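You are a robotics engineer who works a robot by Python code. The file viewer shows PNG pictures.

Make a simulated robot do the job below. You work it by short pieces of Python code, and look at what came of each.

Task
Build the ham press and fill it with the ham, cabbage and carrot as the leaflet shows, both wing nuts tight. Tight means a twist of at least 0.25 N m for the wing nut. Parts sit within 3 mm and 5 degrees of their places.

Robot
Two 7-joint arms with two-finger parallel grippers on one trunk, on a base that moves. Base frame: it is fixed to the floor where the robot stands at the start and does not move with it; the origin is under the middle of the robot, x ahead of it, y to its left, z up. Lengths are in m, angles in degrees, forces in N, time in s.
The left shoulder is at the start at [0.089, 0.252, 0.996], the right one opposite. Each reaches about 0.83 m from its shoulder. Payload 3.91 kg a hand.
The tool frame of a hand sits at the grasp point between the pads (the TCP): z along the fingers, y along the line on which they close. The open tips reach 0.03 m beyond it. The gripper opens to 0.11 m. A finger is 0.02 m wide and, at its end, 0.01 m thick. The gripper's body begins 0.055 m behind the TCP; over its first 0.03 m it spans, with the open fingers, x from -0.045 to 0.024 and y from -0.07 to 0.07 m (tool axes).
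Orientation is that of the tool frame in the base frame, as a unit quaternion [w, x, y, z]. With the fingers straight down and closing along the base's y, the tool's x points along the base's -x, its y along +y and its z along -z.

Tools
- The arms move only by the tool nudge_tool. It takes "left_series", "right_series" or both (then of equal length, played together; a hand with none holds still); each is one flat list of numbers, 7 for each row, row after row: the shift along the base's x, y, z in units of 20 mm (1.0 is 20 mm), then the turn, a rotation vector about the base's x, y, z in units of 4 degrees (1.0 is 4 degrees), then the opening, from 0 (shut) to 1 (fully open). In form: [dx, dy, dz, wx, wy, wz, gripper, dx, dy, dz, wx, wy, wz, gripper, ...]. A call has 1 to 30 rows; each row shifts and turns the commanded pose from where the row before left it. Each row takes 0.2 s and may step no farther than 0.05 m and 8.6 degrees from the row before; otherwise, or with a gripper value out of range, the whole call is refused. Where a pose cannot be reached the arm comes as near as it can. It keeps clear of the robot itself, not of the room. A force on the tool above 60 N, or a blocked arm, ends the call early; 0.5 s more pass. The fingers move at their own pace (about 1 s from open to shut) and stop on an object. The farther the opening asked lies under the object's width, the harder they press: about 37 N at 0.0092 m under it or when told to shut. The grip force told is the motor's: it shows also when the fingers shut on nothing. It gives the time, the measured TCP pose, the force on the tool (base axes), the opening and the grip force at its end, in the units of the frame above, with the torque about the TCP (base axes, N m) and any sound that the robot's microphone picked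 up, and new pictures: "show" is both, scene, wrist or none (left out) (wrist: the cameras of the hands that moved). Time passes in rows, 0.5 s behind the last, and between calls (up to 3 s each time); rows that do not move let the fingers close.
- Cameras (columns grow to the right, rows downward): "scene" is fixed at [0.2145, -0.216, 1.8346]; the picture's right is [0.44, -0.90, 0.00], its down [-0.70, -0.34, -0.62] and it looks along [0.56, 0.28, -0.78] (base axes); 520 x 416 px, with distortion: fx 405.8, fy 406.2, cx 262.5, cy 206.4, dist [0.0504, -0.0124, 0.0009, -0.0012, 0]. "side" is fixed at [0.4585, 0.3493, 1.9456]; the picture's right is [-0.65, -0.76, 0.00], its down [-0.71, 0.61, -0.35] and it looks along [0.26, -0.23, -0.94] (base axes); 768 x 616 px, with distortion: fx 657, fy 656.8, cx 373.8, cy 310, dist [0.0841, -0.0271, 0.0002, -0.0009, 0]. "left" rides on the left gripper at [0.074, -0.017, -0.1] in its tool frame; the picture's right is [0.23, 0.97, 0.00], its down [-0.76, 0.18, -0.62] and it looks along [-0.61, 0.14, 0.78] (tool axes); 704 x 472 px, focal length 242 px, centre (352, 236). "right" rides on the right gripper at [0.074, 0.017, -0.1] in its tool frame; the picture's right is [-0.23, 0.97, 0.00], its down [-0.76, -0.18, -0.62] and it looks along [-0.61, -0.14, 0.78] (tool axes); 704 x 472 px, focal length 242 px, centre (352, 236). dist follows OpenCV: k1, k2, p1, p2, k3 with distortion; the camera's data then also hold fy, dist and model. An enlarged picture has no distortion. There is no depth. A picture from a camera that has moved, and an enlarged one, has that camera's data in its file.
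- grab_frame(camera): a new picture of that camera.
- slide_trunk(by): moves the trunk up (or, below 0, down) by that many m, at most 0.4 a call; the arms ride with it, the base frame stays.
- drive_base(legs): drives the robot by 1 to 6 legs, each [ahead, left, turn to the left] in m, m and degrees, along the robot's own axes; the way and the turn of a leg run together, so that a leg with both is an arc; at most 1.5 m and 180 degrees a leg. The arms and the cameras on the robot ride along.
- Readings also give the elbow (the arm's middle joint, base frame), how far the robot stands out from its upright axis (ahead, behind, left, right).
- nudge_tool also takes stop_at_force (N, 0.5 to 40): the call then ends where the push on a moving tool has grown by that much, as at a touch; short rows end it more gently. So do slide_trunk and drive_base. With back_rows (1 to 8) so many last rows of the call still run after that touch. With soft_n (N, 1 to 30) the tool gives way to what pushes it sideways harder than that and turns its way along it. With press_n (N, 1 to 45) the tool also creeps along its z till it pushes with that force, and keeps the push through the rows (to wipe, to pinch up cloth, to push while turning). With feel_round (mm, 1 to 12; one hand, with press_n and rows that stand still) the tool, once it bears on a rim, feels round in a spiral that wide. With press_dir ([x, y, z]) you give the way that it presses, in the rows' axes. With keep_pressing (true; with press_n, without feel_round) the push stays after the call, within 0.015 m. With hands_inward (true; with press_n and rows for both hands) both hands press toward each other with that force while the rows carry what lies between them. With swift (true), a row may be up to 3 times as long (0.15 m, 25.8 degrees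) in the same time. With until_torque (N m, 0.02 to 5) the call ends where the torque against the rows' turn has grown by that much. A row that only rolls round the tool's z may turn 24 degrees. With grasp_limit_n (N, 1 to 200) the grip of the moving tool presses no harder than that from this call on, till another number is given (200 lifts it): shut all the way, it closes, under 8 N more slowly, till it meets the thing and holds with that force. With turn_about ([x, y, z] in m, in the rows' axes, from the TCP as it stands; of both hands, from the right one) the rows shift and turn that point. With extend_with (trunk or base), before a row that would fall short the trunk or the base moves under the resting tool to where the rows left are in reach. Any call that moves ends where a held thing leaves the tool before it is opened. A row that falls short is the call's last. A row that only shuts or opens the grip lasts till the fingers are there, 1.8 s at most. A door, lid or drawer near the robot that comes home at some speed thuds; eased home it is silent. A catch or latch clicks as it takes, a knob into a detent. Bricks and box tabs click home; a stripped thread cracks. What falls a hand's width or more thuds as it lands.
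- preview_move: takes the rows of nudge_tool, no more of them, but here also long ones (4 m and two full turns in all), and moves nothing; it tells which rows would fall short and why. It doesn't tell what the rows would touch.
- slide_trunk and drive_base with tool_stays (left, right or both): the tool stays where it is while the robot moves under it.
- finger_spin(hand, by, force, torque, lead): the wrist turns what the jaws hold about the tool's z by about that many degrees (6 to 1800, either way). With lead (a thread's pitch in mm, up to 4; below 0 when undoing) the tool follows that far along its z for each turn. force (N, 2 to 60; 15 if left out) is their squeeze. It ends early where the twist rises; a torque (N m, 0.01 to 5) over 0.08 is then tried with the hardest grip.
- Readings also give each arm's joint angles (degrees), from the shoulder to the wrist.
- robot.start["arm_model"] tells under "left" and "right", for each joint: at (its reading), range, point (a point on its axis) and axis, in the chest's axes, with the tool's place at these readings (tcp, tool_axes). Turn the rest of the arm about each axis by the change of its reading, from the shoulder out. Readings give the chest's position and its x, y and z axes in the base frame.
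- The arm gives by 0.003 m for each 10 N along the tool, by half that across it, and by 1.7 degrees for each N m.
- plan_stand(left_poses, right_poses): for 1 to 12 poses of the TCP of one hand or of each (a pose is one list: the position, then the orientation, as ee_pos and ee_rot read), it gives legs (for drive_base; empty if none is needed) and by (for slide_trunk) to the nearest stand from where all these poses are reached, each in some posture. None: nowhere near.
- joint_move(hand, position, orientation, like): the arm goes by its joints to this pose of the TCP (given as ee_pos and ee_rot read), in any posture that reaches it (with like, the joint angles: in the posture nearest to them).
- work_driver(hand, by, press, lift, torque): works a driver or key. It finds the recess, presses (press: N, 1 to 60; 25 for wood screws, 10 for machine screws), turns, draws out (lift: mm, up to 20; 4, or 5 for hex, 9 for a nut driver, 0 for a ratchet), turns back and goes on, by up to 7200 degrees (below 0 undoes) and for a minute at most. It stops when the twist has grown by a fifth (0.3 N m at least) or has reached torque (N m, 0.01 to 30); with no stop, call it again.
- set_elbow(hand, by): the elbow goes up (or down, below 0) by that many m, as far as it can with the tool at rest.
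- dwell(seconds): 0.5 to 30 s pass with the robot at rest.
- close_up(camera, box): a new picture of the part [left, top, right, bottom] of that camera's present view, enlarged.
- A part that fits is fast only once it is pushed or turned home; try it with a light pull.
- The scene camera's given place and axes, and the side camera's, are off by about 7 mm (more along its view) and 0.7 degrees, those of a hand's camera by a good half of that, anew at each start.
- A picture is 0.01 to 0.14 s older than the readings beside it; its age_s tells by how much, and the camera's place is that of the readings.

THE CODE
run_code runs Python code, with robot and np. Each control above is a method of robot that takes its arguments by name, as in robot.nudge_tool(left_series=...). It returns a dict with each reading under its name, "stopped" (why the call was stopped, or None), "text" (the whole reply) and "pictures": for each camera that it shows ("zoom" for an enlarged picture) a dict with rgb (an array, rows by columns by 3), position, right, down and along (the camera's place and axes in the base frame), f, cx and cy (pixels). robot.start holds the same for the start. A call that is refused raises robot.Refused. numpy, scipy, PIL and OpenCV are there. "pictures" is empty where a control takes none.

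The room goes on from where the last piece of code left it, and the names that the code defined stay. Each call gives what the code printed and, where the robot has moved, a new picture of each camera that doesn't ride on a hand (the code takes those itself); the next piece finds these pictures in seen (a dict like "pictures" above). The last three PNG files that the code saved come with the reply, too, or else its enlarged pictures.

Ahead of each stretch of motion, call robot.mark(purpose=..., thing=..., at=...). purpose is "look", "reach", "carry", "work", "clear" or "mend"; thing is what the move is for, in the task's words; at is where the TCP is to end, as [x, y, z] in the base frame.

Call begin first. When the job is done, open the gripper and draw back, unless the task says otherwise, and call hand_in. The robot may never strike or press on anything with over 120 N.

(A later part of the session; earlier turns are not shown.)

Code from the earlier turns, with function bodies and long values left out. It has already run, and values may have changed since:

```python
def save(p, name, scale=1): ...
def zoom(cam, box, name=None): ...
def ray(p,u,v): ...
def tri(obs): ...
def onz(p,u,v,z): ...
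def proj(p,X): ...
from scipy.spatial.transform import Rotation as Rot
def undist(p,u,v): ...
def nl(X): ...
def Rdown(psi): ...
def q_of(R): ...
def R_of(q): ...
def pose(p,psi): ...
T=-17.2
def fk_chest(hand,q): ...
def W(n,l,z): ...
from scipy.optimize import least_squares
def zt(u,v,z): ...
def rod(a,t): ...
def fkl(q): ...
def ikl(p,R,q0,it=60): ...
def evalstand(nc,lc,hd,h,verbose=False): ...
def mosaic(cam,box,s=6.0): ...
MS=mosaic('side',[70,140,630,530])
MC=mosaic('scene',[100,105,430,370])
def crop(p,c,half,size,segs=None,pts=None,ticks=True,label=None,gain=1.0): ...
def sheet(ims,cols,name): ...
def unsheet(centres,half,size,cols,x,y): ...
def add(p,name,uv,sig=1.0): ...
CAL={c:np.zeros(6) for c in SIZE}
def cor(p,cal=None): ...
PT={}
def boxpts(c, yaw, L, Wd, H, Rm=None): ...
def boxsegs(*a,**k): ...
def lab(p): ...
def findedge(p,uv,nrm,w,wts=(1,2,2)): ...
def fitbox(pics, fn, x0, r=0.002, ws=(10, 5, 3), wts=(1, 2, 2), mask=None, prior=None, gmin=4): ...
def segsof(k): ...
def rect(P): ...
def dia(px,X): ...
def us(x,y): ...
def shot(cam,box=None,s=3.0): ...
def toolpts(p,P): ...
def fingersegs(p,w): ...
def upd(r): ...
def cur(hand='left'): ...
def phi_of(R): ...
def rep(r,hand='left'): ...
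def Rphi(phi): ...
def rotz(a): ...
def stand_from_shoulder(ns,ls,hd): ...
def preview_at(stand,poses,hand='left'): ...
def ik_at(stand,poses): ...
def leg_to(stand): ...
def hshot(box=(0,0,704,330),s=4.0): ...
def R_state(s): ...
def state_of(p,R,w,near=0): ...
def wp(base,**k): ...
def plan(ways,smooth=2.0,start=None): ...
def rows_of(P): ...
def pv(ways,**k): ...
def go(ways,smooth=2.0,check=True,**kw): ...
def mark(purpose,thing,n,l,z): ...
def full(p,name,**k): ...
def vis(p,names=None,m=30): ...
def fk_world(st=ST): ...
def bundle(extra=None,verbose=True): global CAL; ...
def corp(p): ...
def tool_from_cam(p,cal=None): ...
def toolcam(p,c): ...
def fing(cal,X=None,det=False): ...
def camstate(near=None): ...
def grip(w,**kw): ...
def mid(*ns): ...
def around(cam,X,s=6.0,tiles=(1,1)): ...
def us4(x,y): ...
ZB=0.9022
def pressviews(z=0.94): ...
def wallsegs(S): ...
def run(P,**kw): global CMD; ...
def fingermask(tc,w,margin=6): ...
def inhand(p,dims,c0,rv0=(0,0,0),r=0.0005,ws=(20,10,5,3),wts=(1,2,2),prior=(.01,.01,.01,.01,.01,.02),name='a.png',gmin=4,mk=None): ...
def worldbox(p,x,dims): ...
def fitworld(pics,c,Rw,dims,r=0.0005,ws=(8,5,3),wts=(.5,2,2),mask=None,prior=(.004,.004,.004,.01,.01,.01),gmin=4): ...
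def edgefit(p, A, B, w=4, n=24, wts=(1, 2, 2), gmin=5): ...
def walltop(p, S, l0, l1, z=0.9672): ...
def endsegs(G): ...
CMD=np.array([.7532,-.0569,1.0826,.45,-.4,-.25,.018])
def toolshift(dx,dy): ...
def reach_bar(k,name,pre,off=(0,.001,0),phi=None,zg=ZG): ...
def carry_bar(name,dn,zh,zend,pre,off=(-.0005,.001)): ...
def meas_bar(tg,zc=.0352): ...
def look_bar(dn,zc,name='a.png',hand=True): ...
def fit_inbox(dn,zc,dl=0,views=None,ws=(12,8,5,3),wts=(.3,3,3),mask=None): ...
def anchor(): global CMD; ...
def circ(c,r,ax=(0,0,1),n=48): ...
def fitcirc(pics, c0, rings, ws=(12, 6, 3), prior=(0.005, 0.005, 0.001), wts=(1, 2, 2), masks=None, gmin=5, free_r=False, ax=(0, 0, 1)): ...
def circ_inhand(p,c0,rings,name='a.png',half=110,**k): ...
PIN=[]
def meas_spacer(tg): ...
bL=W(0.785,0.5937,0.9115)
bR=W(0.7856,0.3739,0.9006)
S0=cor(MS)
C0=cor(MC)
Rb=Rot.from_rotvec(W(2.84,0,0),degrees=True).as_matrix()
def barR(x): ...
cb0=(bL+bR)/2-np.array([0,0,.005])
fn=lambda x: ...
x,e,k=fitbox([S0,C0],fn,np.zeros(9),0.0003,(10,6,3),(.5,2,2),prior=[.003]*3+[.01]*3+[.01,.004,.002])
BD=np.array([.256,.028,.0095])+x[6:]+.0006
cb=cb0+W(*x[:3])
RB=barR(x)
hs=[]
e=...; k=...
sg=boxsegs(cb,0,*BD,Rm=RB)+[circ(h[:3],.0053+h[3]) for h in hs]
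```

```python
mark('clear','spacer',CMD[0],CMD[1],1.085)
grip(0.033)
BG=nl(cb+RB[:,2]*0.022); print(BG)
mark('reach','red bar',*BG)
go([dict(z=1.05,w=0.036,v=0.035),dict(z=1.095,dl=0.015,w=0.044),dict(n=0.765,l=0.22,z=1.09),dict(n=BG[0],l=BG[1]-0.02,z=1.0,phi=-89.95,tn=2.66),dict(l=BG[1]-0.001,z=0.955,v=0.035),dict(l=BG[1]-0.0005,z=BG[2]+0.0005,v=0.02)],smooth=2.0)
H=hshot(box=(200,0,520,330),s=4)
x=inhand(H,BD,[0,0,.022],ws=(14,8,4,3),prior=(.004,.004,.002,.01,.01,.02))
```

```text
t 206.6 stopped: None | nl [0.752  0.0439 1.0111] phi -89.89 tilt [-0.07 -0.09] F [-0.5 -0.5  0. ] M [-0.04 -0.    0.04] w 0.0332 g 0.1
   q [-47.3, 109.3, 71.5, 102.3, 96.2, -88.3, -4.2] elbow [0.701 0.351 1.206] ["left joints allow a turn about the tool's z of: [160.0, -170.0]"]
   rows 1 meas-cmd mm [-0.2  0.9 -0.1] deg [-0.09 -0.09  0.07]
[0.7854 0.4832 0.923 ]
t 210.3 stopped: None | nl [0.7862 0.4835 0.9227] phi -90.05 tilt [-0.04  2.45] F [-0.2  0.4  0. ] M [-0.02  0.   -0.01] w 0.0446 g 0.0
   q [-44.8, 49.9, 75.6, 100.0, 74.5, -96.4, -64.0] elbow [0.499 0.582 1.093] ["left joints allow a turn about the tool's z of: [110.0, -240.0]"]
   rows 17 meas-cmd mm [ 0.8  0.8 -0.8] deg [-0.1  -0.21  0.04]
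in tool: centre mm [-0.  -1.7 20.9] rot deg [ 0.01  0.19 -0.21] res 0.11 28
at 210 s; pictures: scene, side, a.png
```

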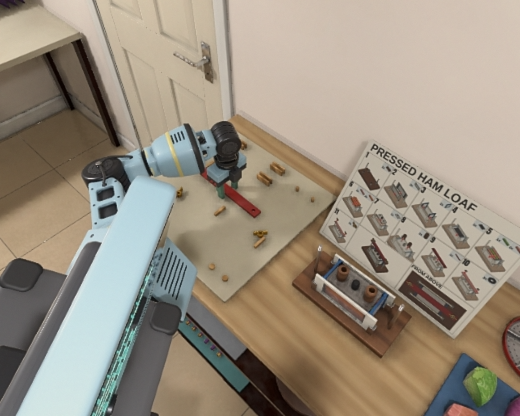

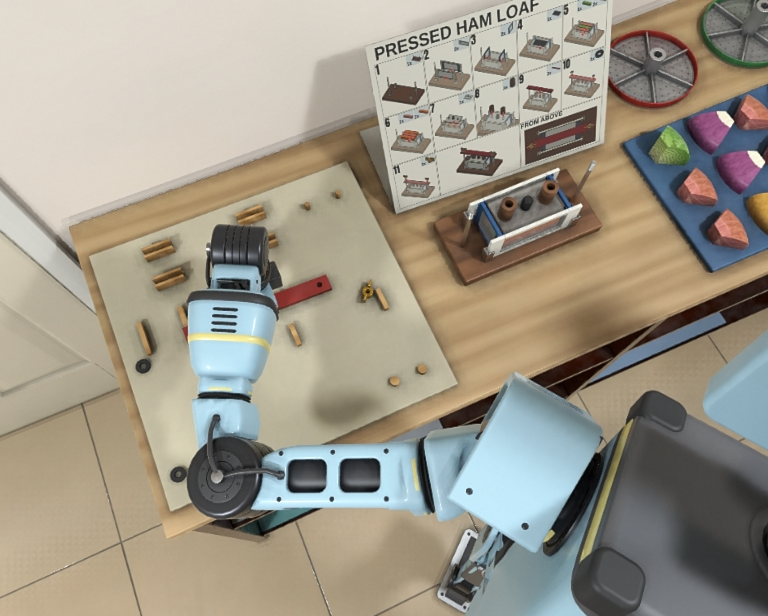

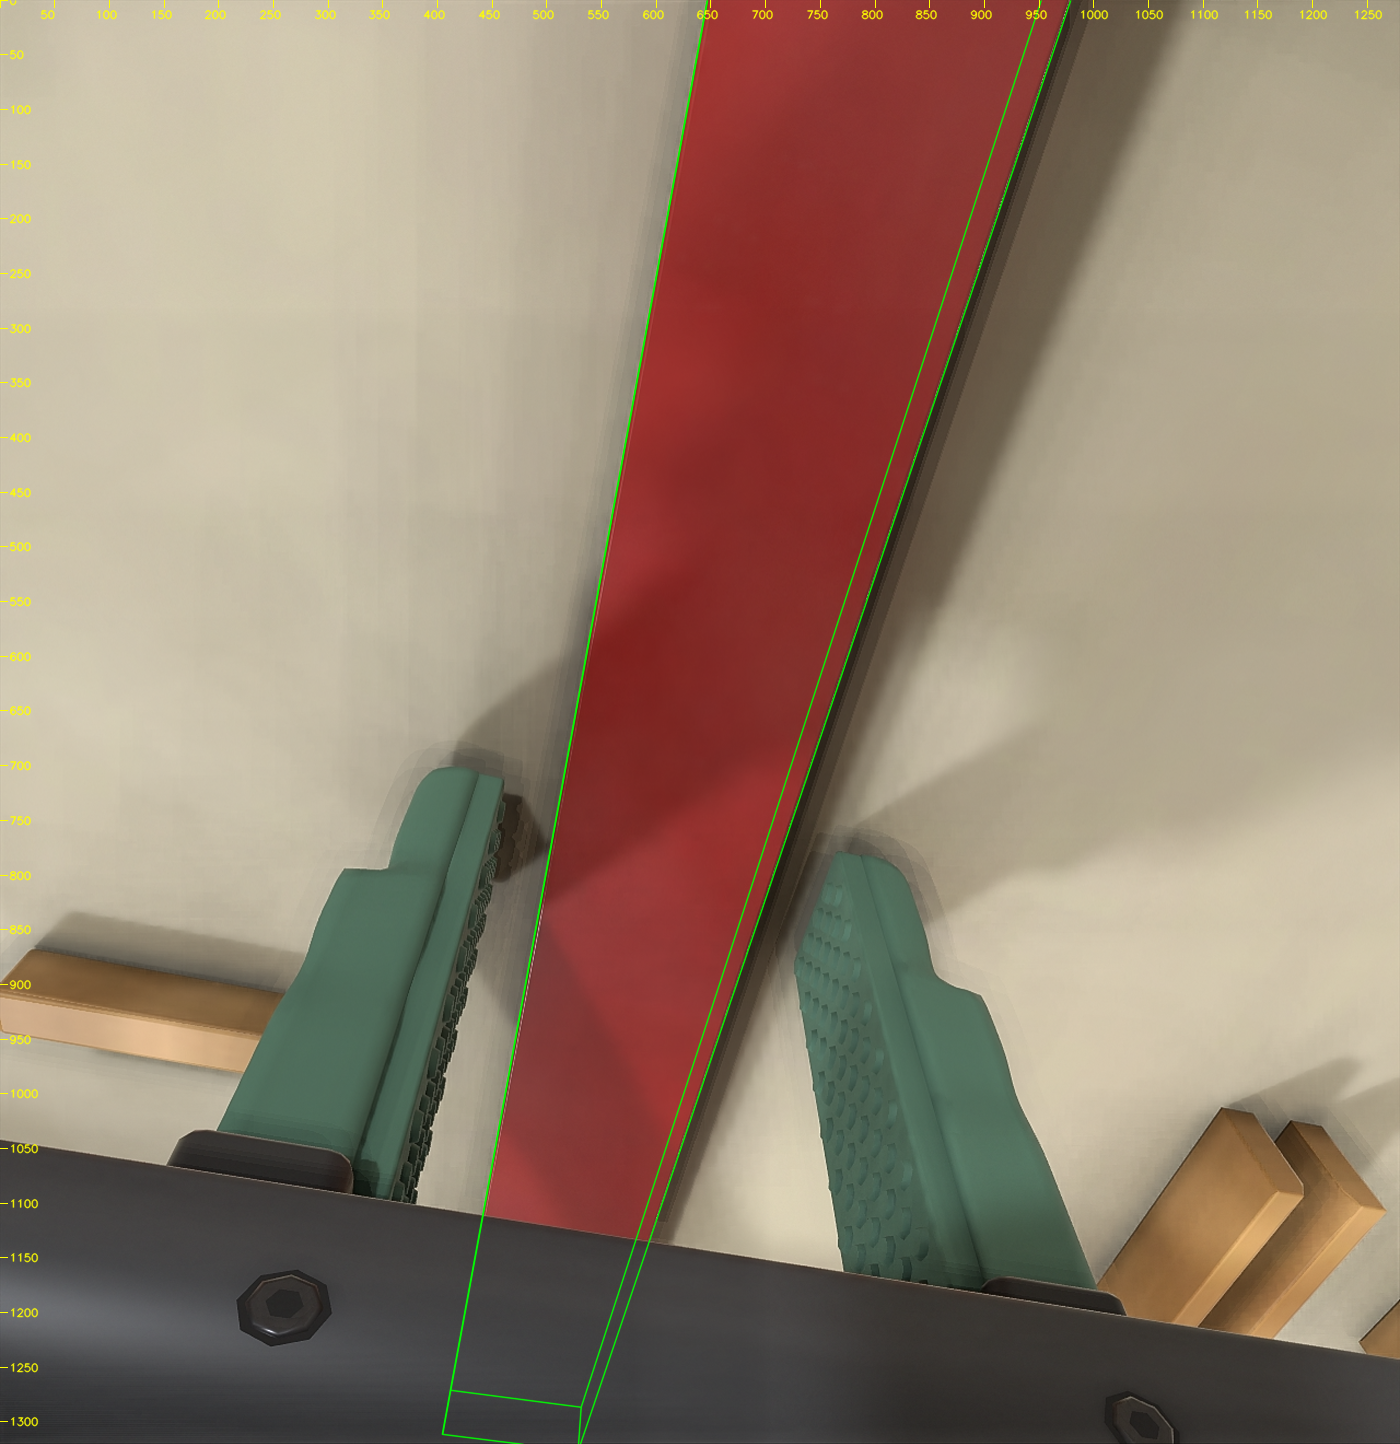

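```python
S8,C8=pressviews(1.0)
go([dict(w=0.034,t=1,dphi=0.2,**toolshift(0,-0.0013))],smooth=1.0)
grip(0.0,grasp_limit_n=36)
RC=np.array([0.7524,0.00625])
mark('carry','red bar',RC[0],RC[1],1.024)
tg=RC-[-0.0003,0.0007]
go([dict(z=0.95,v=0.02),dict(z=1.02,dl=-0.02,tn=0,v=0.04),dict(n=0.77,l=0.33,z=1.095,phi=-89.75,v=0.04),dict(n=tg[0],l=tg[1]+0.02,z=1.095,v=0.04),dict(l=tg[1],z=1.08,v=0.025),dict(z=1.058,v=0.012)],smooth=2.0)
cs=camstate(); print(cs)
Rt=R_state(cs); c0=W(*cs[:3])+Rt@np.array([0,0,.0215])
rl,rr=W(0.7520,0.1162,1.025),W(0.7528,-0.1037,1.025)
Sl,Sr,Cl,Cr=around('side',rl),around('side',rr),around('scene',rl),around('scene',rr)
sg=boxsegs(c0,0,*BD,Rm=Rt)+[circ(c0+Rt@np.array([s*.11,0,-.005]),.005) for s in(-1,1)]
sheet([crop(p,proj(p,X),h,500,segs=sg) for p,X,h in[(Sl,rl,130),(Sr,rr,130),(Cl,rl,90),(Cr,rr,90)]],2,'a.png')
```

```text
t 211.0 stopped: None | nl [0.7853 0.4826 0.9242] phi -90.05 tilt [-0.04  2.45] F [-0.1 -0.   0.7] M [-0.01 -0.01  0.03] w 0.0342 g 0.0
   q [-44.8, 49.7, 75.9, 100.4, 74.5, -96.5, -63.9] elbow [0.497 0.583 1.091] ["left joints allow a turn about the tool's z of: [110.0, -240.0]"]
   rows 2 meas-cmd mm [ 1.3 -0.1  0.7] deg [-0.3  -0.21  0.04]
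t 211.6 stopped: None | nl [0.7852 0.4826 0.9241] phi -89.80 tilt [-0.14  2.52] F [-0.7  0.3 -0.2] M [-0.02 -0.02 -0.04] w 0.0274 g 37.0
   q [-44.8, 49.7, 75.8, 100.3, 74.5, -96.6, -63.5] elbow [0.497 0.583 1.091] ["left joints allow a turn about the tool's z of: [110.0, -240.0]"]
   rows 1 meas-cmd mm [ 1.2 -0.1  0.6] deg [-0.04 -0.14  0.14]
t 215.9 stopped: None | nl [0.7532 0.0074 1.0586] phi -89.63 tilt [ 0.02 -0.16] F [ 0.3  0.9 -1.8] M [-0.01  0.03 -0.02] w 0.0274 g 37.3
   q [-46.4, 116.4, 76.0, 95.5, 99.2, -93.4, -3.4] elbow [0.703 0.31  1.225] ["left joints allow a turn about the tool's z of: [160.0, -170.0]"]
   rows 20 meas-cmd mm [0.5 1.8 0.6] deg [ 0.12 -0.16 -0.02]
[  0.7539   0.0068   1.0586 -89.592    0.0021  -0.029    0.    ]
at 216 s; pictures: scene, side, a.png
```

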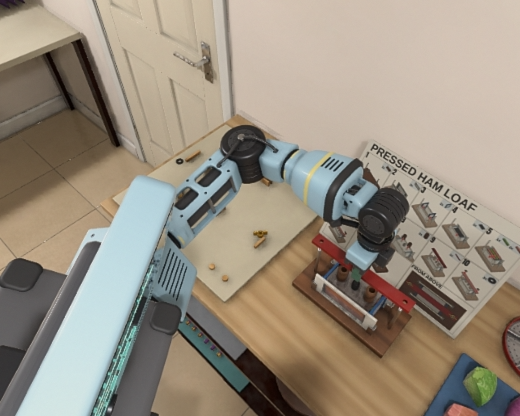

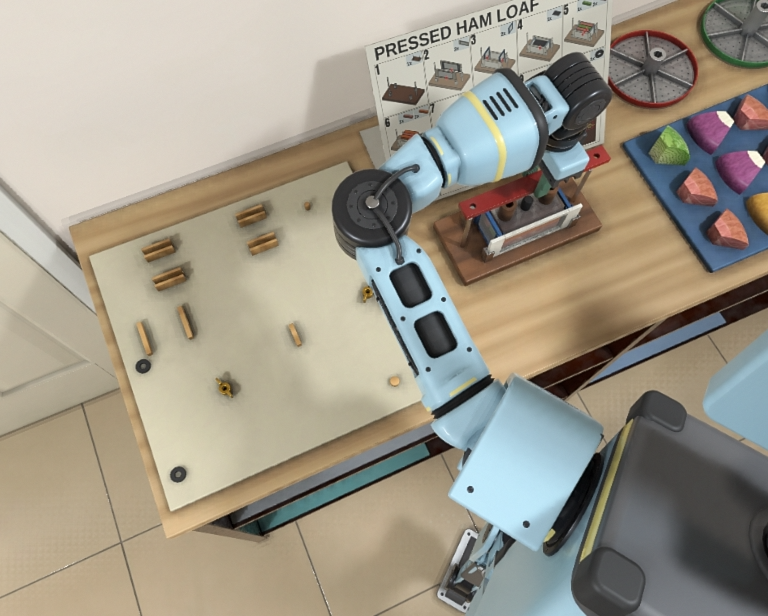

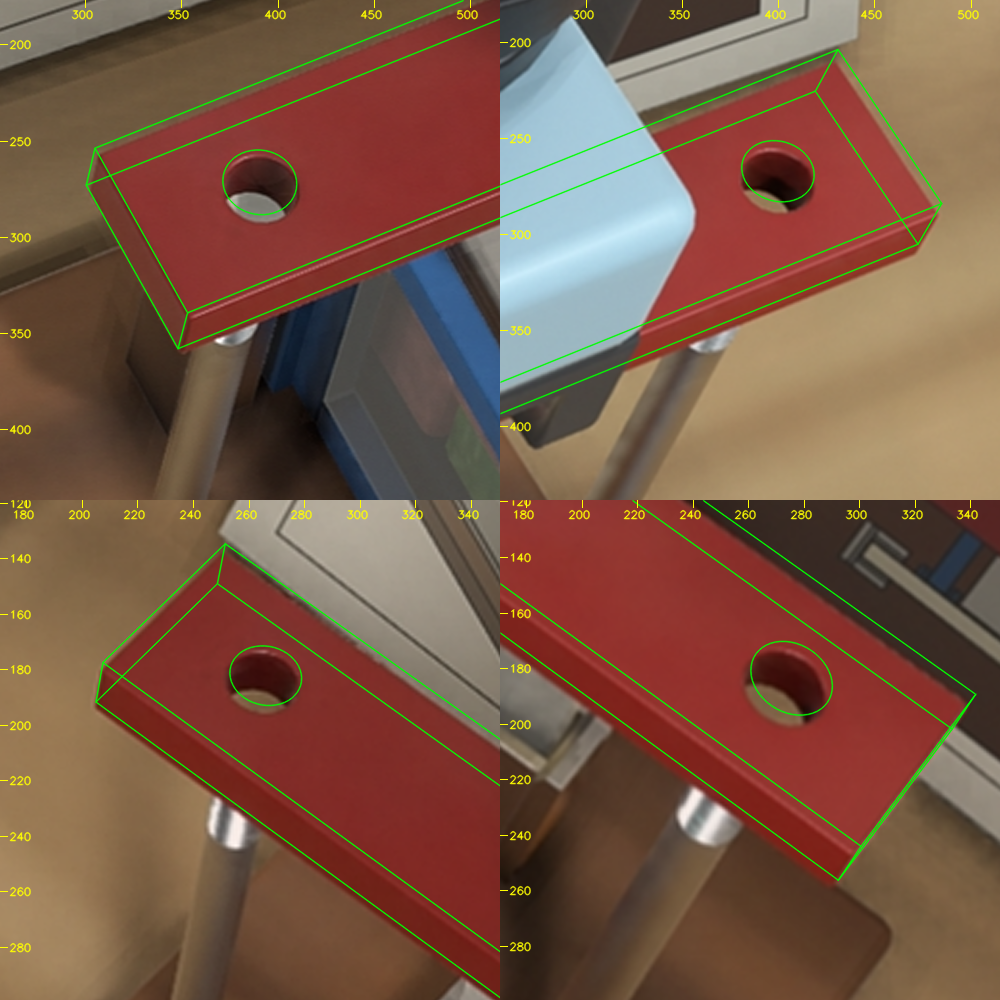

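```python
HB=[]
for s,pics in((1,[Sl,Cl]),(-1,[Sr,Cr])):
    b=c0+Rt@np.array([s*.11,0,-.005])+W(-.0008,0,-.0005)
    xs,e,k=fitcirc(pics,b,[(0.0049,0)],ws=(4,3,2),prior=(.003,.003,.003),gmin=3); print('hole',nl(xs[:3]),e,k); HB.append(xs[:3])
c2,R2=fitworld([Sl,Cl,Sr,Cr],c0+W(-.0008,0,-.0005),Rt,BD,r=.0003,ws=(5,3,2))
print([nl(c2+R2@np.array([s*.11,0,-.005])) for s in(1,-1)])
ims=[]
RT=[]
for X in(rl,rr):
    xs,e,k=fitcirc([S8,C8],X,[(0.0030,0)],ws=(3,2),prior=(.002,.002,.002),gmin=3,free_r=True); print('rod',nl(xs[:3]),xs[3]+.003,e,k); RT.append(xs[:3])
    sg=[circ(xs[:3],.003+xs[3]),circ(xs[:3]-[0,0,.018],.004),circ(np.r_[xs[:2],ZB],.004)]
    ims+=[crop(S8,proj(S8,X-[0,0,.008]),45,450,segs=sg),crop(C8,proj(C8,X-[0,0,.008]),30,450,segs=sg)]
sheet(ims,2,'b.png')
sg=boxsegs(c2,0,*BD,Rm=R2)+[circ(h,.005) for h in HB]
sheet([crop(p,proj(p,X),h,500,segs=sg) for p,X,h in[(Sl,rl,130),(Sr,rr,130),(Cl,rl,90),(Cr,rr,90)]],2,'a.png')
```

```text
hole [0.7524 0.1167 1.0411] 0.1394898643168409 96
hole [ 0.7539 -0.1032  1.0404] 0.12172974950103732 96
world: centre [0.7533 0.0067 1.0358] shift mm [ 0.2 -0.1 -0.8] phi,tn,tl [-89.58   0.27  -0.01] res 0.14 89
[array([0.7525, 0.1167, 1.0413]), array([ 0.7541, -0.1033,  1.0402])]
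rod [0.7523 0.1161 1.0248] 0.0029990763314455596 0.20224657038014374 89
rod [ 0.7528 -0.1038  1.025 ] 0.002950468816850239 0.11513676817312779 96
at 216 s; pictures: b.png, a.png
```

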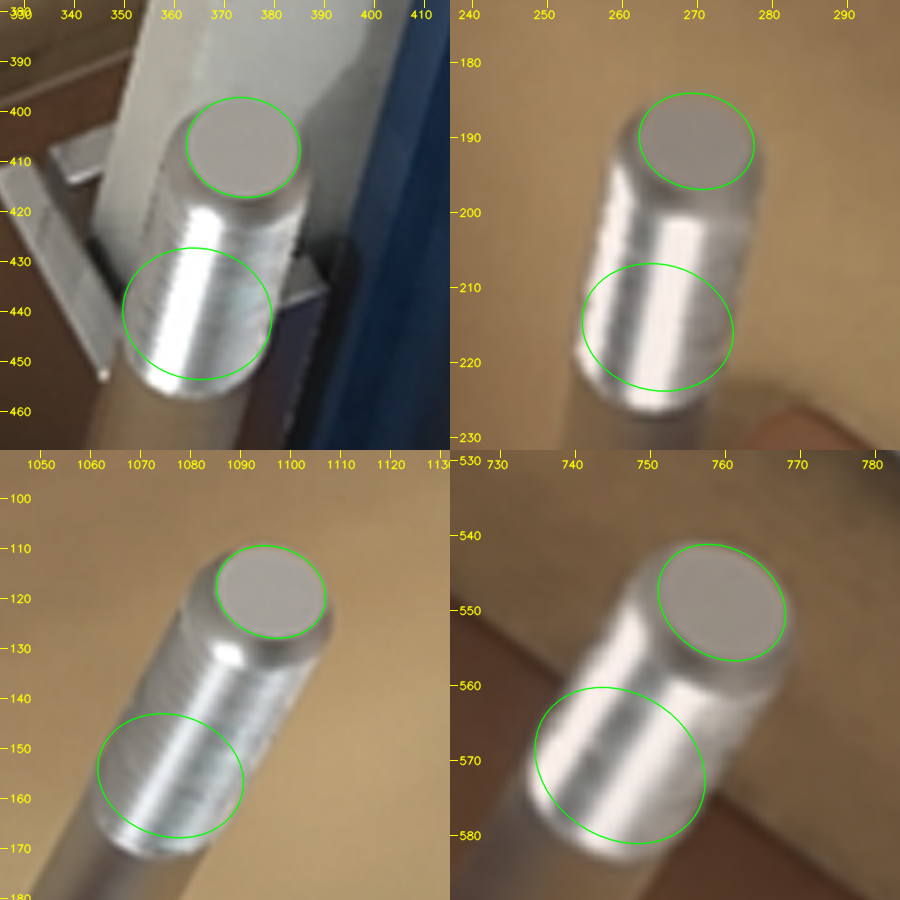

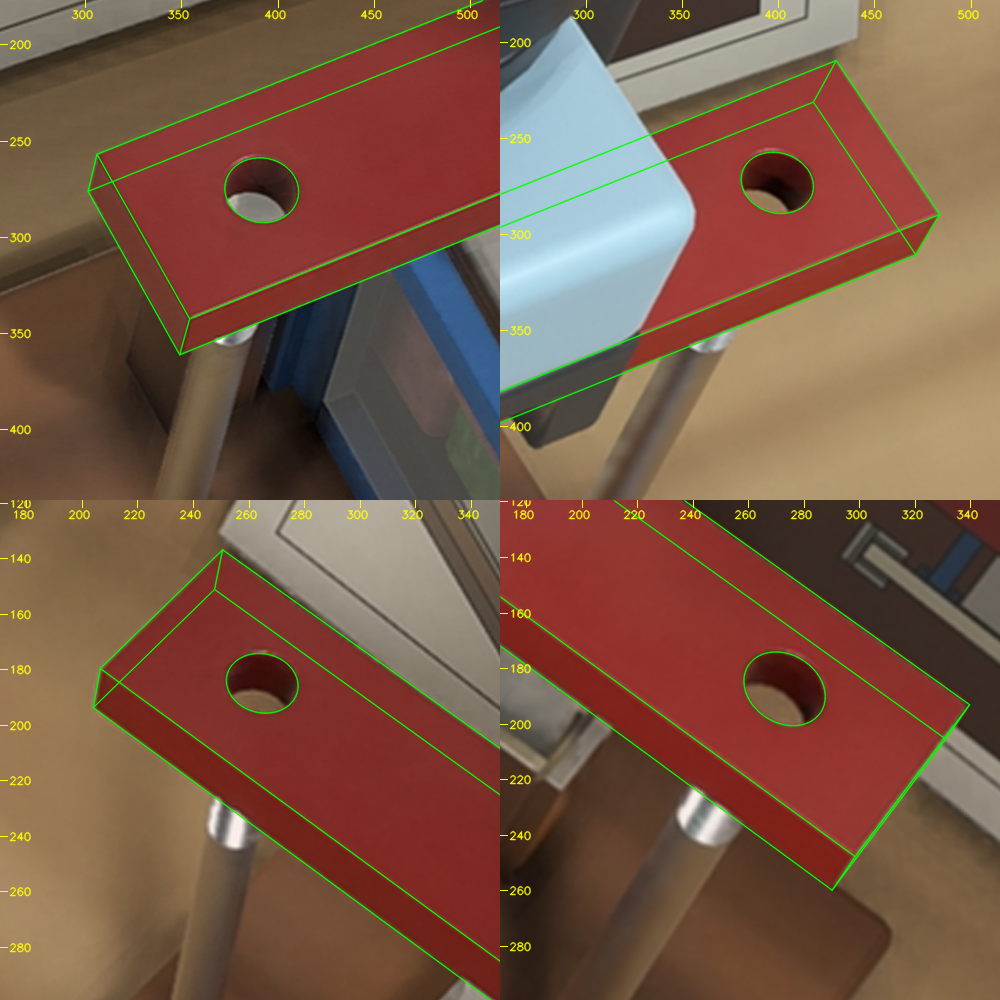

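```python
go([dict(dn=-0.00065,dl=-0.0006,dphi=-0.23,dtn=-0.22,dz=-0.002,t=1),dict(z=1.045,v=0.004),dict(z=1.028,v=0.005),dict(z=1.0205,v=0.002)],smooth=1.0,stop_at_force=5)
Sl,Sr,Cl,Cr=around('side',rl),around('side',rr),around('scene',rl),around('scene',rr)
cs=camstate(); print(cs,CMD); Rt=R_state(cs); c0=W(*cs[:3])+Rt@np.array([0,0,.022])
c2,R2=fitworld([Sl,Cl,Sr,Cr],c0,Rt,BD,r=.0003,ws=(7,4,2))
print([nl(c2+R2@np.array([s*.11,0,-.005])) for s in(1,-1)])
sg=boxsegs(c2,0,*BD,Rm=R2)
sheet([crop(p,proj(p,X-[0,0,.015]),h,500,segs=sg) for p,X,h in[(Sl,rl,130),(Sr,rr,130),(Cl,rl,90),(Cr,rr,90)]],2,'a.png')
```

```text
t 218.9 stopped: stopped in row 12 (left hand): the force on the tool changed by as much as was asked; the commanded pose now lies on the row's line, as far along as the tool got | nl [0.7522 0.0067 1.025 ] phi -90.05 tilt [ 0.02 -0.16] F [ 0.5  0.9 -0.4] M [-0.09  0.01 -0.01] w 0.0274 g 37.4
   q [-48.8, 115.8, 73.6, 96.7, 97.6, -88.8, -3.5] elbow [0.704 0.311 1.213] ["left joints allow a turn about the tool's z of: [170.0, -170.0]", "stopped in row 12 (left hand): the force on the tool changed by as much as was asked; the commanded pose now lies on the row's line, as far along as the tool got"]
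   rows 12 meas-cmd mm [0.1 1.8 0. ] deg [-0.07  0.06 -0.02]
[  0.7524   0.0054   1.0254 -90.0772  -0.0878  -0.0331   0.    ] [  0.752   0.005   1.025 -89.98   -0.22    0.      0.   ]
world: centre [0.7528 0.0065 1.0016] shift mm [ 0.4  1.2 -1.8] phi,tn,tl [-90.07   0.12  -0.03] res 0.13 88
[array([0.7529, 0.1165, 1.0068]), array([ 0.7527, -0.1035,  1.0064])]
at 219 s; pictures: scene, side, a.png
```

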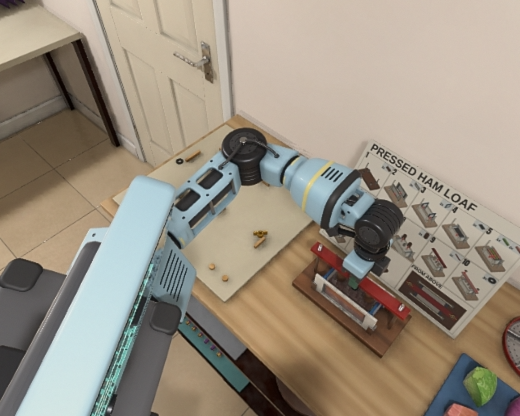

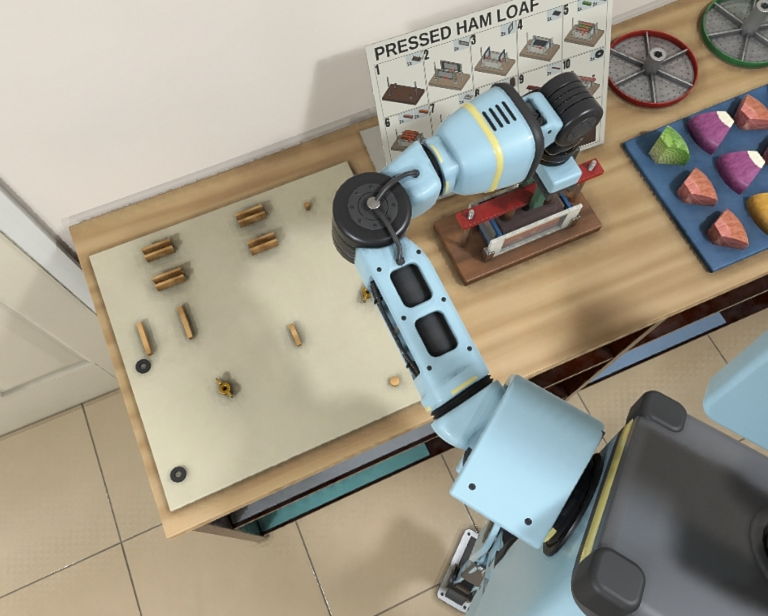

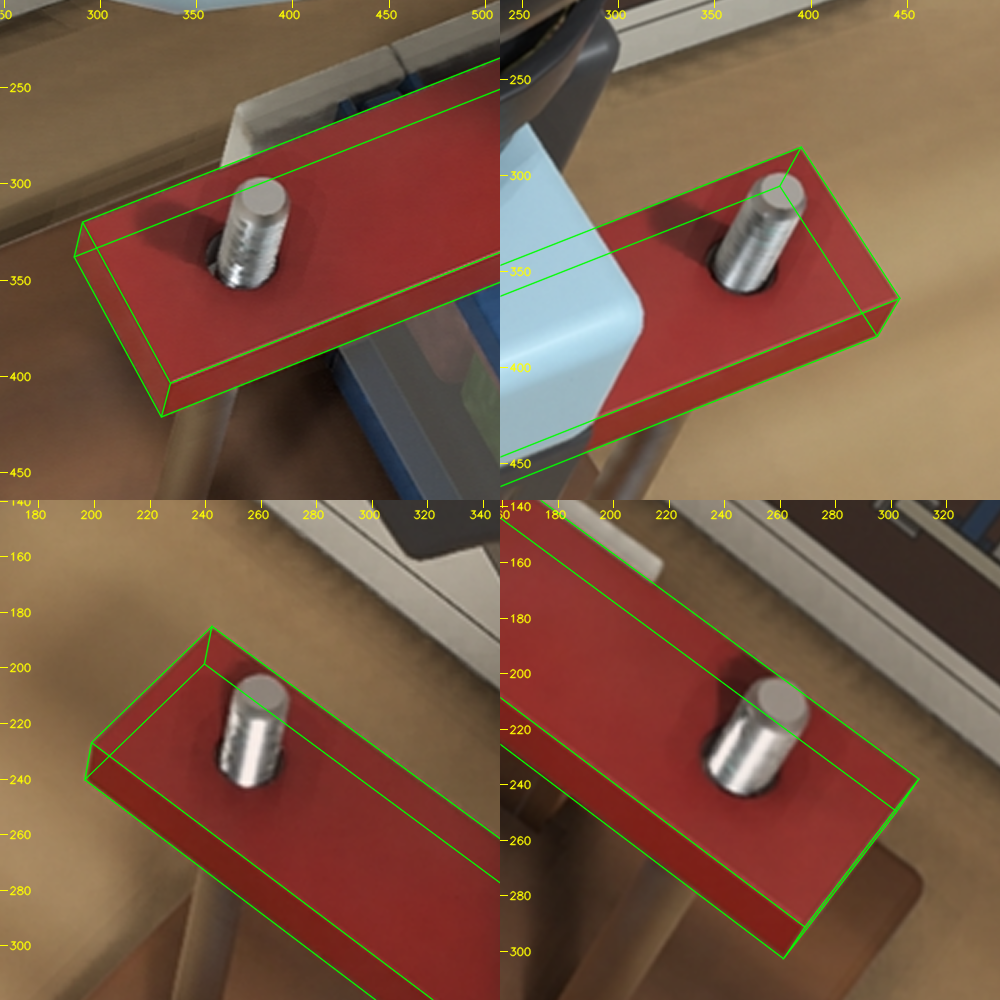

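```python
BAR=(c2.copy(),R2.copy())
ims=[]
for k in('w1','w2','nut1','nut2'):
    X=PT[k]; X=W(*X) if abs(X[0]-nl(W(*X))[0])<1e-9 and False else X
    print(k,PT[k],nl(np.array(PT[k])))
P4={'w1':W(0.7697,0.6925,.8935),'w2':W(0.5798,0.6924,.8935),'nut1':W(0.6778,0.5826,.902),'nut2':W(0.7405,0.3028,.902)}
for p,h in((S0,110),(C0,75)):
    for k,X in P4.items():
        ims.append(crop(p,proj(p,X),h,400,segs=[[X,X+W(.03,0,0)]],label=k))
sheet(ims,4,'a.png')
```

```text
w1 [0.94   0.434  0.8935] [0.7697 0.6925 0.8935]
w2 [0.7586 0.49   0.8936] [0.5798 0.6924 0.8936]
nut1 [0.8197 0.3561 0.9019] [0.6778 0.5826 0.9019]
nut2 [0.7969 0.0703 0.902 ] [0.7405 0.3028 0.902 ]
at 219 s; pictures: a.png
```

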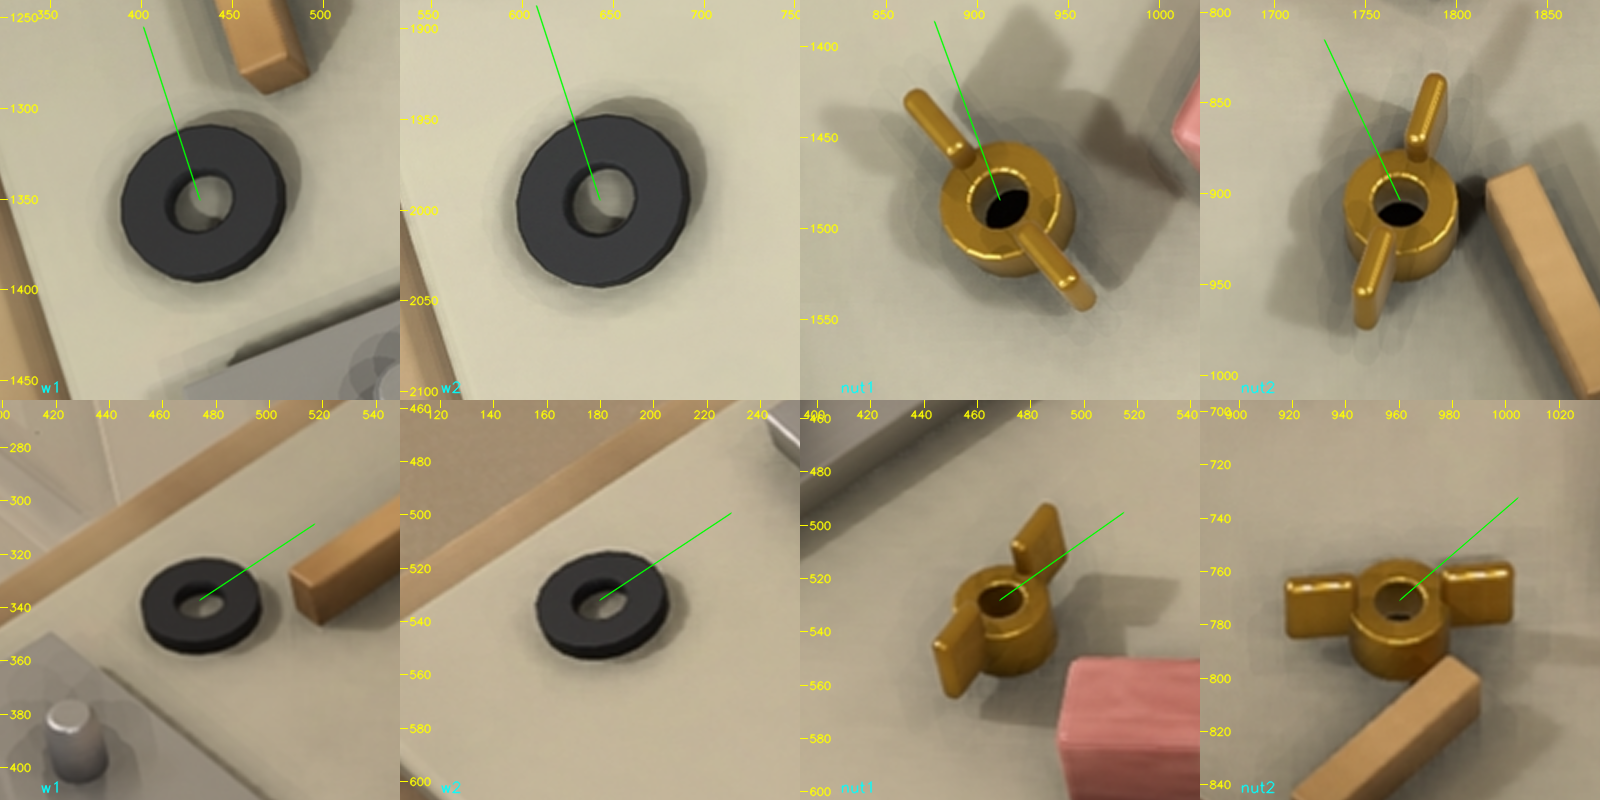

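```python
WS=[]
for k in('w1','w2'):
    xs,e,n_=fitcirc([S0,C0],P4[k],[(0.0118,0),(0.0052,0)],ws=(4,3,2),prior=(.002,.002,.001),gmin=3,free_r=True); print(k,nl(xs[:3]),xs[3:]+[.0118,.0052],e,n_); WS.append(nl(xs[:3]))
mark('clear','red bar',CMD[0],CMD[1],1.085)
grip(0.037)
w1=WS[0]; mark('reach','washer',w1[0],w1[1],0.9215)
go([dict(z=1.06,v=0.03),dict(z=1.10,dl=0.02),dict(n=0.755,l=0.25,z=1.09,phi=-62),dict(n=w1[0]-0.001,l=w1[1]-0.02,z=1.0,phi=0),dict(l=w1[1]-0.001,z=0.96,v=0.035),dict(z=0.926,v=0.018)],smooth=2.0)
H=hshot(box=(260,110,450,290),s=6)
x=circ_inhand(H,[0,0,.0322],[(0.0118,0),(0.0052,0)],gmin=3,ws=(24,12,6,3),prior=(.005,.005,.003))
```

```text
w1 [0.7698 0.6926 0.8935] [0.0119 0.0049] 0.27736975473278114 192
w2 [0.5793 0.6919 0.8941] [0.0123 0.0044] 0.6048736574137524 192
t 219.4 stopped: None | nl [0.7519 0.006  1.0241] phi -90.05 tilt [ 0.02 -0.16] F [-0.7  0.1  0.4] M [-0.    0.01  0.  ] w 0.0374 g 0.0
   q [-48.8, 115.9, 73.6, 96.8, 97.6, -88.7, -3.4] elbow [0.705 0.31  1.218] ["left joints allow a turn about the tool's z of: [170.0, -170.0]"]
   rows 1 meas-cmd mm [-0.2  1.  -0.9] deg [-0.07  0.06 -0.02]
t 224.1 stopped: None | nl [0.7684 0.6922 0.9267] phi -0.05 tilt [-0.03 -0.58] F [-0.2  0.3  0.3] M [-0.05  0.03  0.01] w 0.0374 g 0.1
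   q [-45.3, 46.2, 87.9, 65.4, 71.2, -96.1, -14.0] elbow [0.478 0.591 1.096] ["left joints allow a turn about the tool's z of: [160.0, -200.0]"]
   rows 22 meas-cmd mm [-0.4  0.6  0.7] deg [-0.05 -0.36  0.03]
in tool mm [ 0.25  0.6  32.12  0.76 -1.06] res 1.33 88
at 224 s; pictures: scene, side, a.png
```

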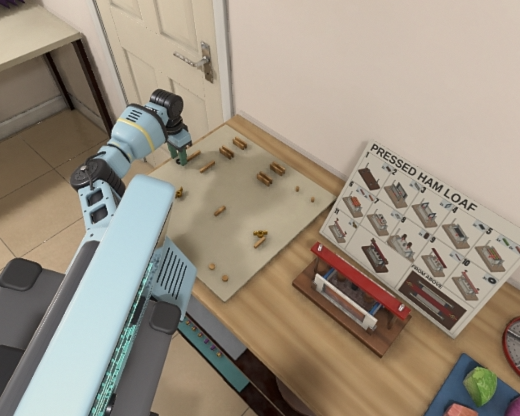

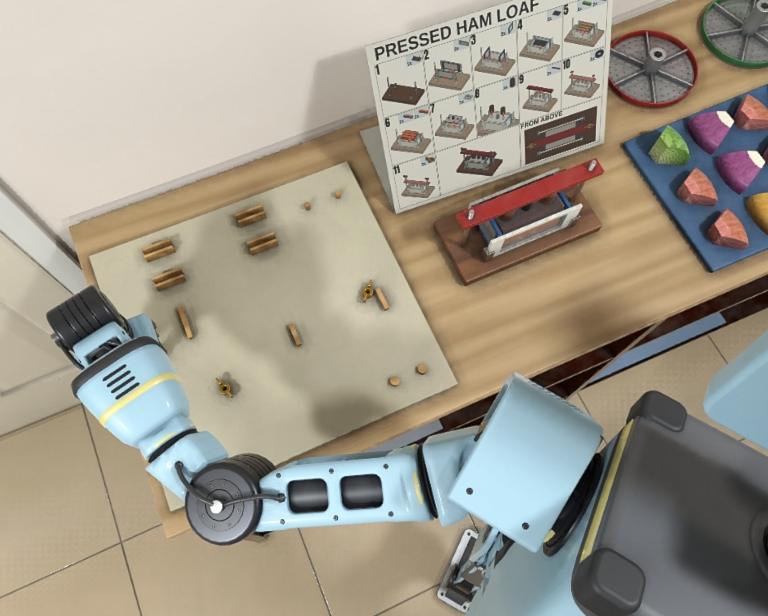

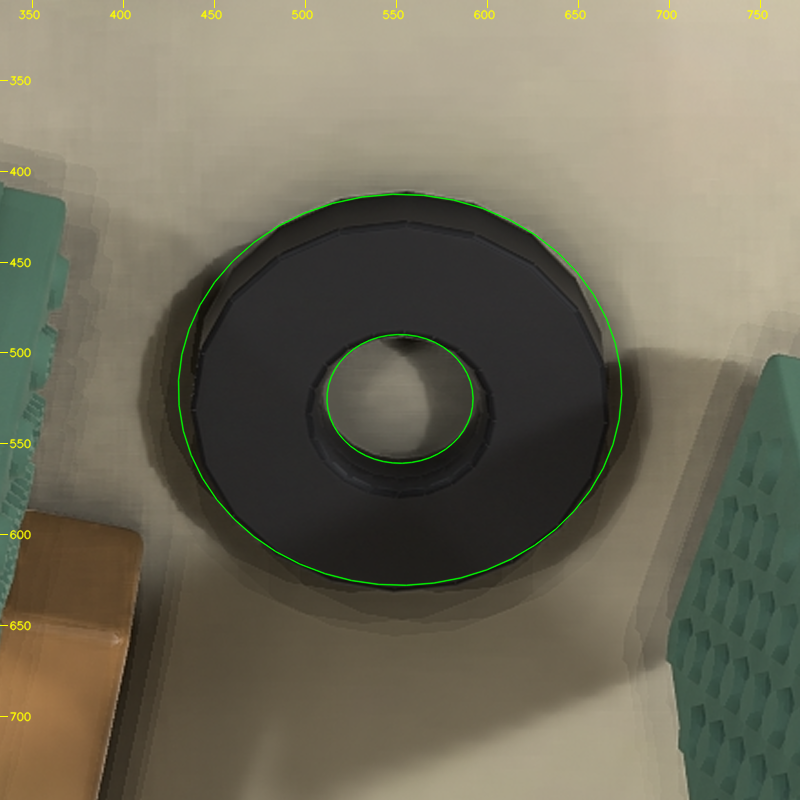

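```python
def fitcyl(pics,c0,r,h,ri=None,ws=(10,5,3),prior=(.004,.004,.002),masks=None,gmin=5,ax=(0,0,1),wts=(1,1,1),inner=True):
    # c0: centre of the body; outline of an upright ring (outer outline, and the view through the hole)
    x=np.array(c0,float); x0=x.copy(); ax=np.array(ax,float)
    def pts(p,x,rr,s): return proj(p,circ(x+ax*s*h/2,rr,ax))
    for w in ws:
        data=[]
        for ip,p in enumerate(pics):
            for rr,sgn in([(r,1)]+([(ri,-1)] if ri and inner else [])):
                A,B=pts(p,x,rr,1),pts(p,x,rr,-1); cen=(A.mean(0)+B.mean(0))/2; dd=A.mean(0)-B.mean(0)
                if sgn<0 and np.linalg.norm(dd)>0.9*np.linalg.norm(A-A.mean(0),axis=1).min()*2: continue
                for i in range(48):
                    tg=A[i+1]-A[i-1 if i else 47]; nr=np.array([tg[1],-tg[0]])/np.linalg.norm(tg); nr*=np.sign(nr@(A[i]-A.mean(0)))
                    s=1 if sgn*(nr@(A[i]-B[i]))>0 else -1; q=(A if s>0 else B)[i]
                    if sgn<0 and abs(nr@dd)/np.linalg.norm(dd)<0.55: continue
                    if not(w+2<q[0]<p['rgb'].shape[1]-w-2 and w+2<q[1]<p['rgb'].shape[0]-w-2): continue
                    if masks and masks[ip] is not None and masks[ip][int(q[1]),int(q[0])]: continue
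                    e,g=findedge(p,q,nr,w,wts)
                    if g>gmin: data.append((ip,rr,s,i,nr,e))
        def res(x):
            C={}
            o=[]
            for ip,rr,s,i,nr,e in data:
                if (ip,rr,s) not in C: C[ip,rr,s]=pts(pics[ip],x,rr,s)
                o.append(nr@(e-C[ip,rr,s][i]))
            return np.r_[o,(x-x0)/(np.array(prior)/2)]
        x=least_squares(res,x,loss='cauchy',f_scale=0.7,x_scale=1e-3).x
    e=res(x)[:len(data)]; return x,float(np.median(np.abs(e))),len(data)
def washer_inhand(H,c0,name='a.png',extra=[],half=110,**k):
    tc=toolcam(H,CAL['left']); m=fingermask(tc,H['w'],3)
    x,e,n=fitcyl([tc],c0,0.0119,0.0038,0.005,masks=[m],**k); print('washer centre in tool mm',(x*1e3).round(2),round(e,2),n)
    sg=[circ(x+[0,0,s*.0019],r) for s in(-1,1) for r in(.0119,.005)]+extra
    if name: sheet([crop(tc,proj(tc,x),half*H['f']/725,800,segs=sg,gain=1.5)],1,name)
    return x
x=washer_inhand(H,[0.0003,0.0006,0.034],ws=(10,5,3))
for k in('w1','w2'):
    print(k,nl(fitcyl([S0,C0],P4[k]-[0,0,.002],.0119,.0038,.005,ws=(5,3,2))[0]))
```

```text
washer centre in tool mm [-0.97  0.93 34.4 ] 0.44 80
w1 [0.7697 0.6925 0.8917]
w2 [0.5798 0.6923 0.8919]
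at 224 s; pictures: a.png
```

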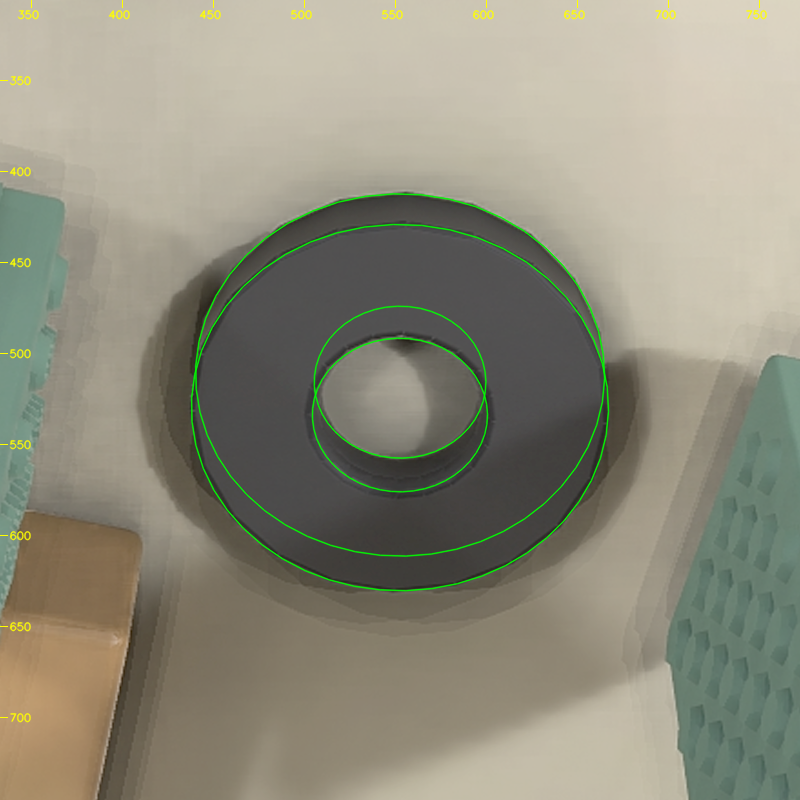

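```python
go([dict(dz=-0.003,tn=0.25,w=0.031,t=1,**toolshift(-0.001,0.0009)),dict(dz=-0.0018,t=1)],smooth=1.0,stop_at_force=4)
grip(0.0,grasp_limit_n=20)
H=hshot(box=(260,110,450,290),s=6)
x=washer_inhand(H,[0,0,0.0296],ws=(10,5,3))
```

```text
t 225.0 stopped: None | nl [0.7702 0.6938 0.9208] phi -0.05 tilt [-0.15  0.21] F [0.  0.3 0.5] M [0.   0.02 0.  ] w 0.0306 g 0.1
   q [-44.9, 46.4, 86.9, 65.0, 70.6, -95.4, -14.0] elbow [0.482 0.591 1.095] ["left joints allow a turn about the tool's z of: [160.0, -200.0]"]
   rows 3 meas-cmd mm [ 0.4  1.3 -0.4] deg [-0.05 -0.04  0.15]
t 226.0 stopped: None | nl [0.77   0.6939 0.9208] phi -0.05 tilt [-0.15  0.21] F [ 0.   0.2 -0.5] M [ 0.01 -0.02 -0.03] w 0.0231 g 17.6
   q [-44.9, 46.4, 86.9, 65.0, 70.6, -95.4, -14.0] elbow [0.481 0.588 1.094] ["left joints allow a turn about the tool's z of: [160.0, -200.0]"]
   rows 1 meas-cmd mm [ 0.2  1.4 -0.4] deg [-0.05 -0.04  0.15]
washer centre in tool mm [-0.34 -0.07 29.  ] 0.36 56
at 226 s; pictures: scene, side, a.png
```

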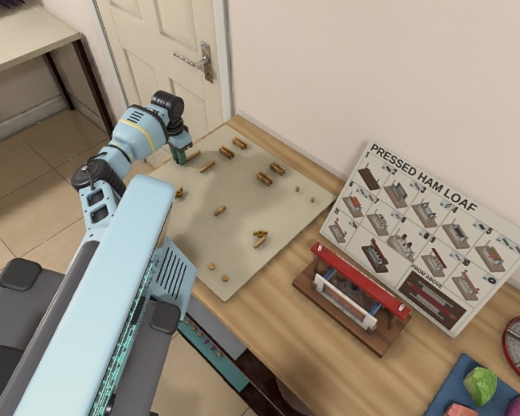

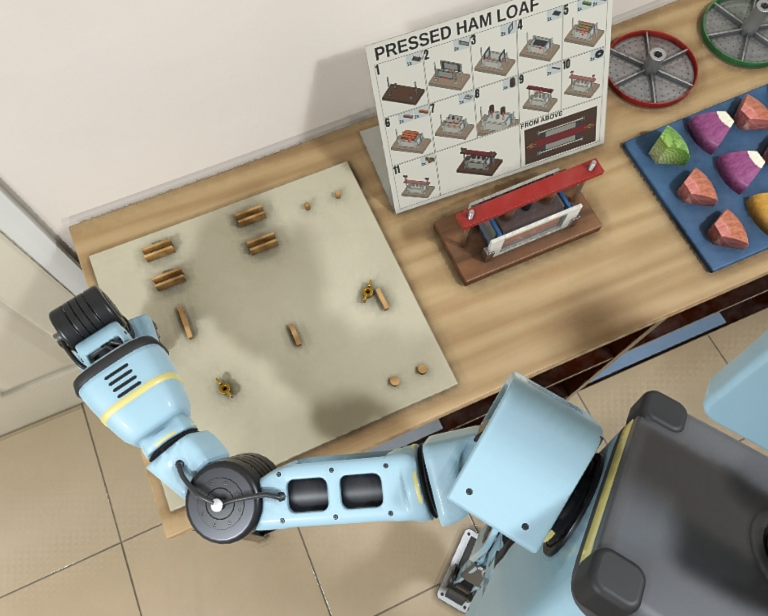

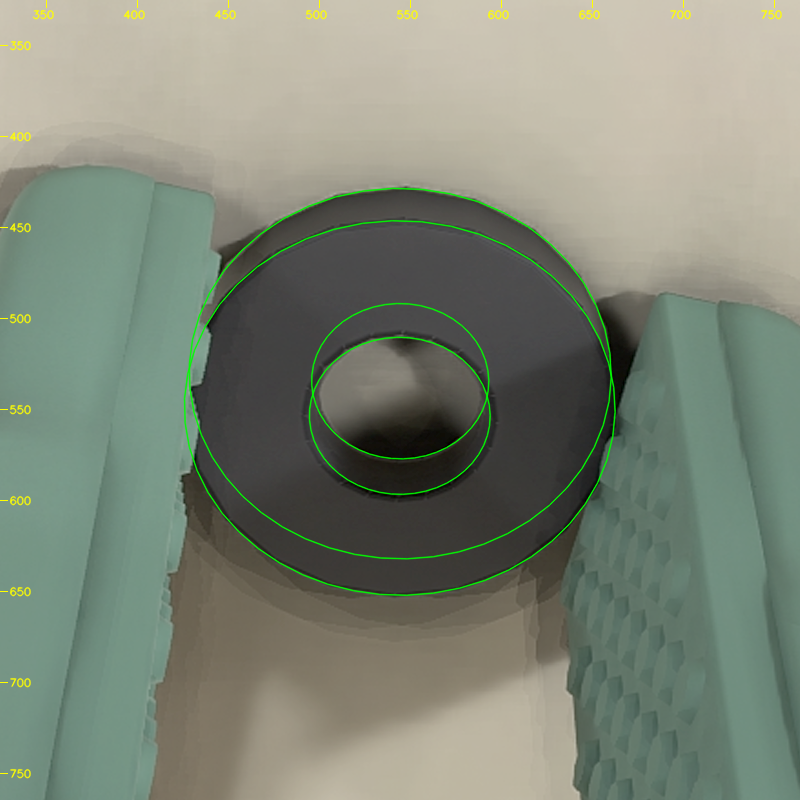

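```python
RODR=np.array([0.7528,-0.1038,1.025]); RODL=np.array([0.7522,0.1161,1.025])
mark('carry','washer',RODR[0],RODR[1],1.038)
tg=RODR[:2]-[0.0003,0.0007]
go([dict(z=0.955,v=0.025),dict(z=1.03,dl=-0.04,tn=0),dict(n=0.755,l=0.33,z=1.095,phi=-40),dict(n=tg[0],l=tg[1]+0.02,z=1.09,phi=-90),dict(l=tg[1],z=1.078,v=0.025),dict(z=1.0605,v=0.012)],smooth=2.0)
def meas_on_rod(rod,zc,extra=True):
    cs=camstate(); print('cam state',cs,'CMD',CMD)
    X=W(*rod); S,C=around('side',X),around('scene',X)
    H=hshot(box=(260,100,450,290),s=6)
    Rt=R_state(cs); rt=Rt.T@(X-W(*cs[:3])); print('rod tip in tool (from readings)',(rt*1e3).round(1))
    return S,C,H,rt
S,C,H,rt=meas_on_rod(RODR,0)
x=washer_inhand(H,[0,0,0.029],extra=[circ(rt,.003)])
X=W(RODR[0],RODR[1],1.031)
sg=[circ(X+[0,0,s*.0019],r) for s in(-1,1) for r in(.0119,.005)]
sheet([crop(S,proj(S,X),110,500,segs=sg),crop(C,proj(C,X),75,500,segs=sg)],2,'b.png')
```

```text
t 231.5 stopped: None | nl [ 0.7529 -0.1037  1.0604] phi -89.95 tilt [-0.09  0.07] F [ 0.2 -0.   0.1] M [-0.02 -0.02  0.04] w 0.023 g 17.4
   q [-49.2, 136.1, 74.6, 74.0, 102.9, -90.6, -6.3] elbow [0.69  0.2   1.242] ["left joints allow a turn about the tool's z of: [160.0, -180.0]"]
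   rows 25 meas-cmd mm [ 0.4  0.8 -0.1] deg [0.05 0.07 0.09]
cam state [  0.7517  -0.103    1.0596 -90.0285   0.1302   0.2067   0.    ] CMD [  0.7525  -0.1045   1.0605 -90.       0.       0.       0.    ]
rod tip in tool (from readings) [-0.9  1.3 34.6]
washer centre in tool mm [-0.42 -0.02 28.9 ] 0.4 66
at 231 s; pictures: scene, side, a.png, b.png
```

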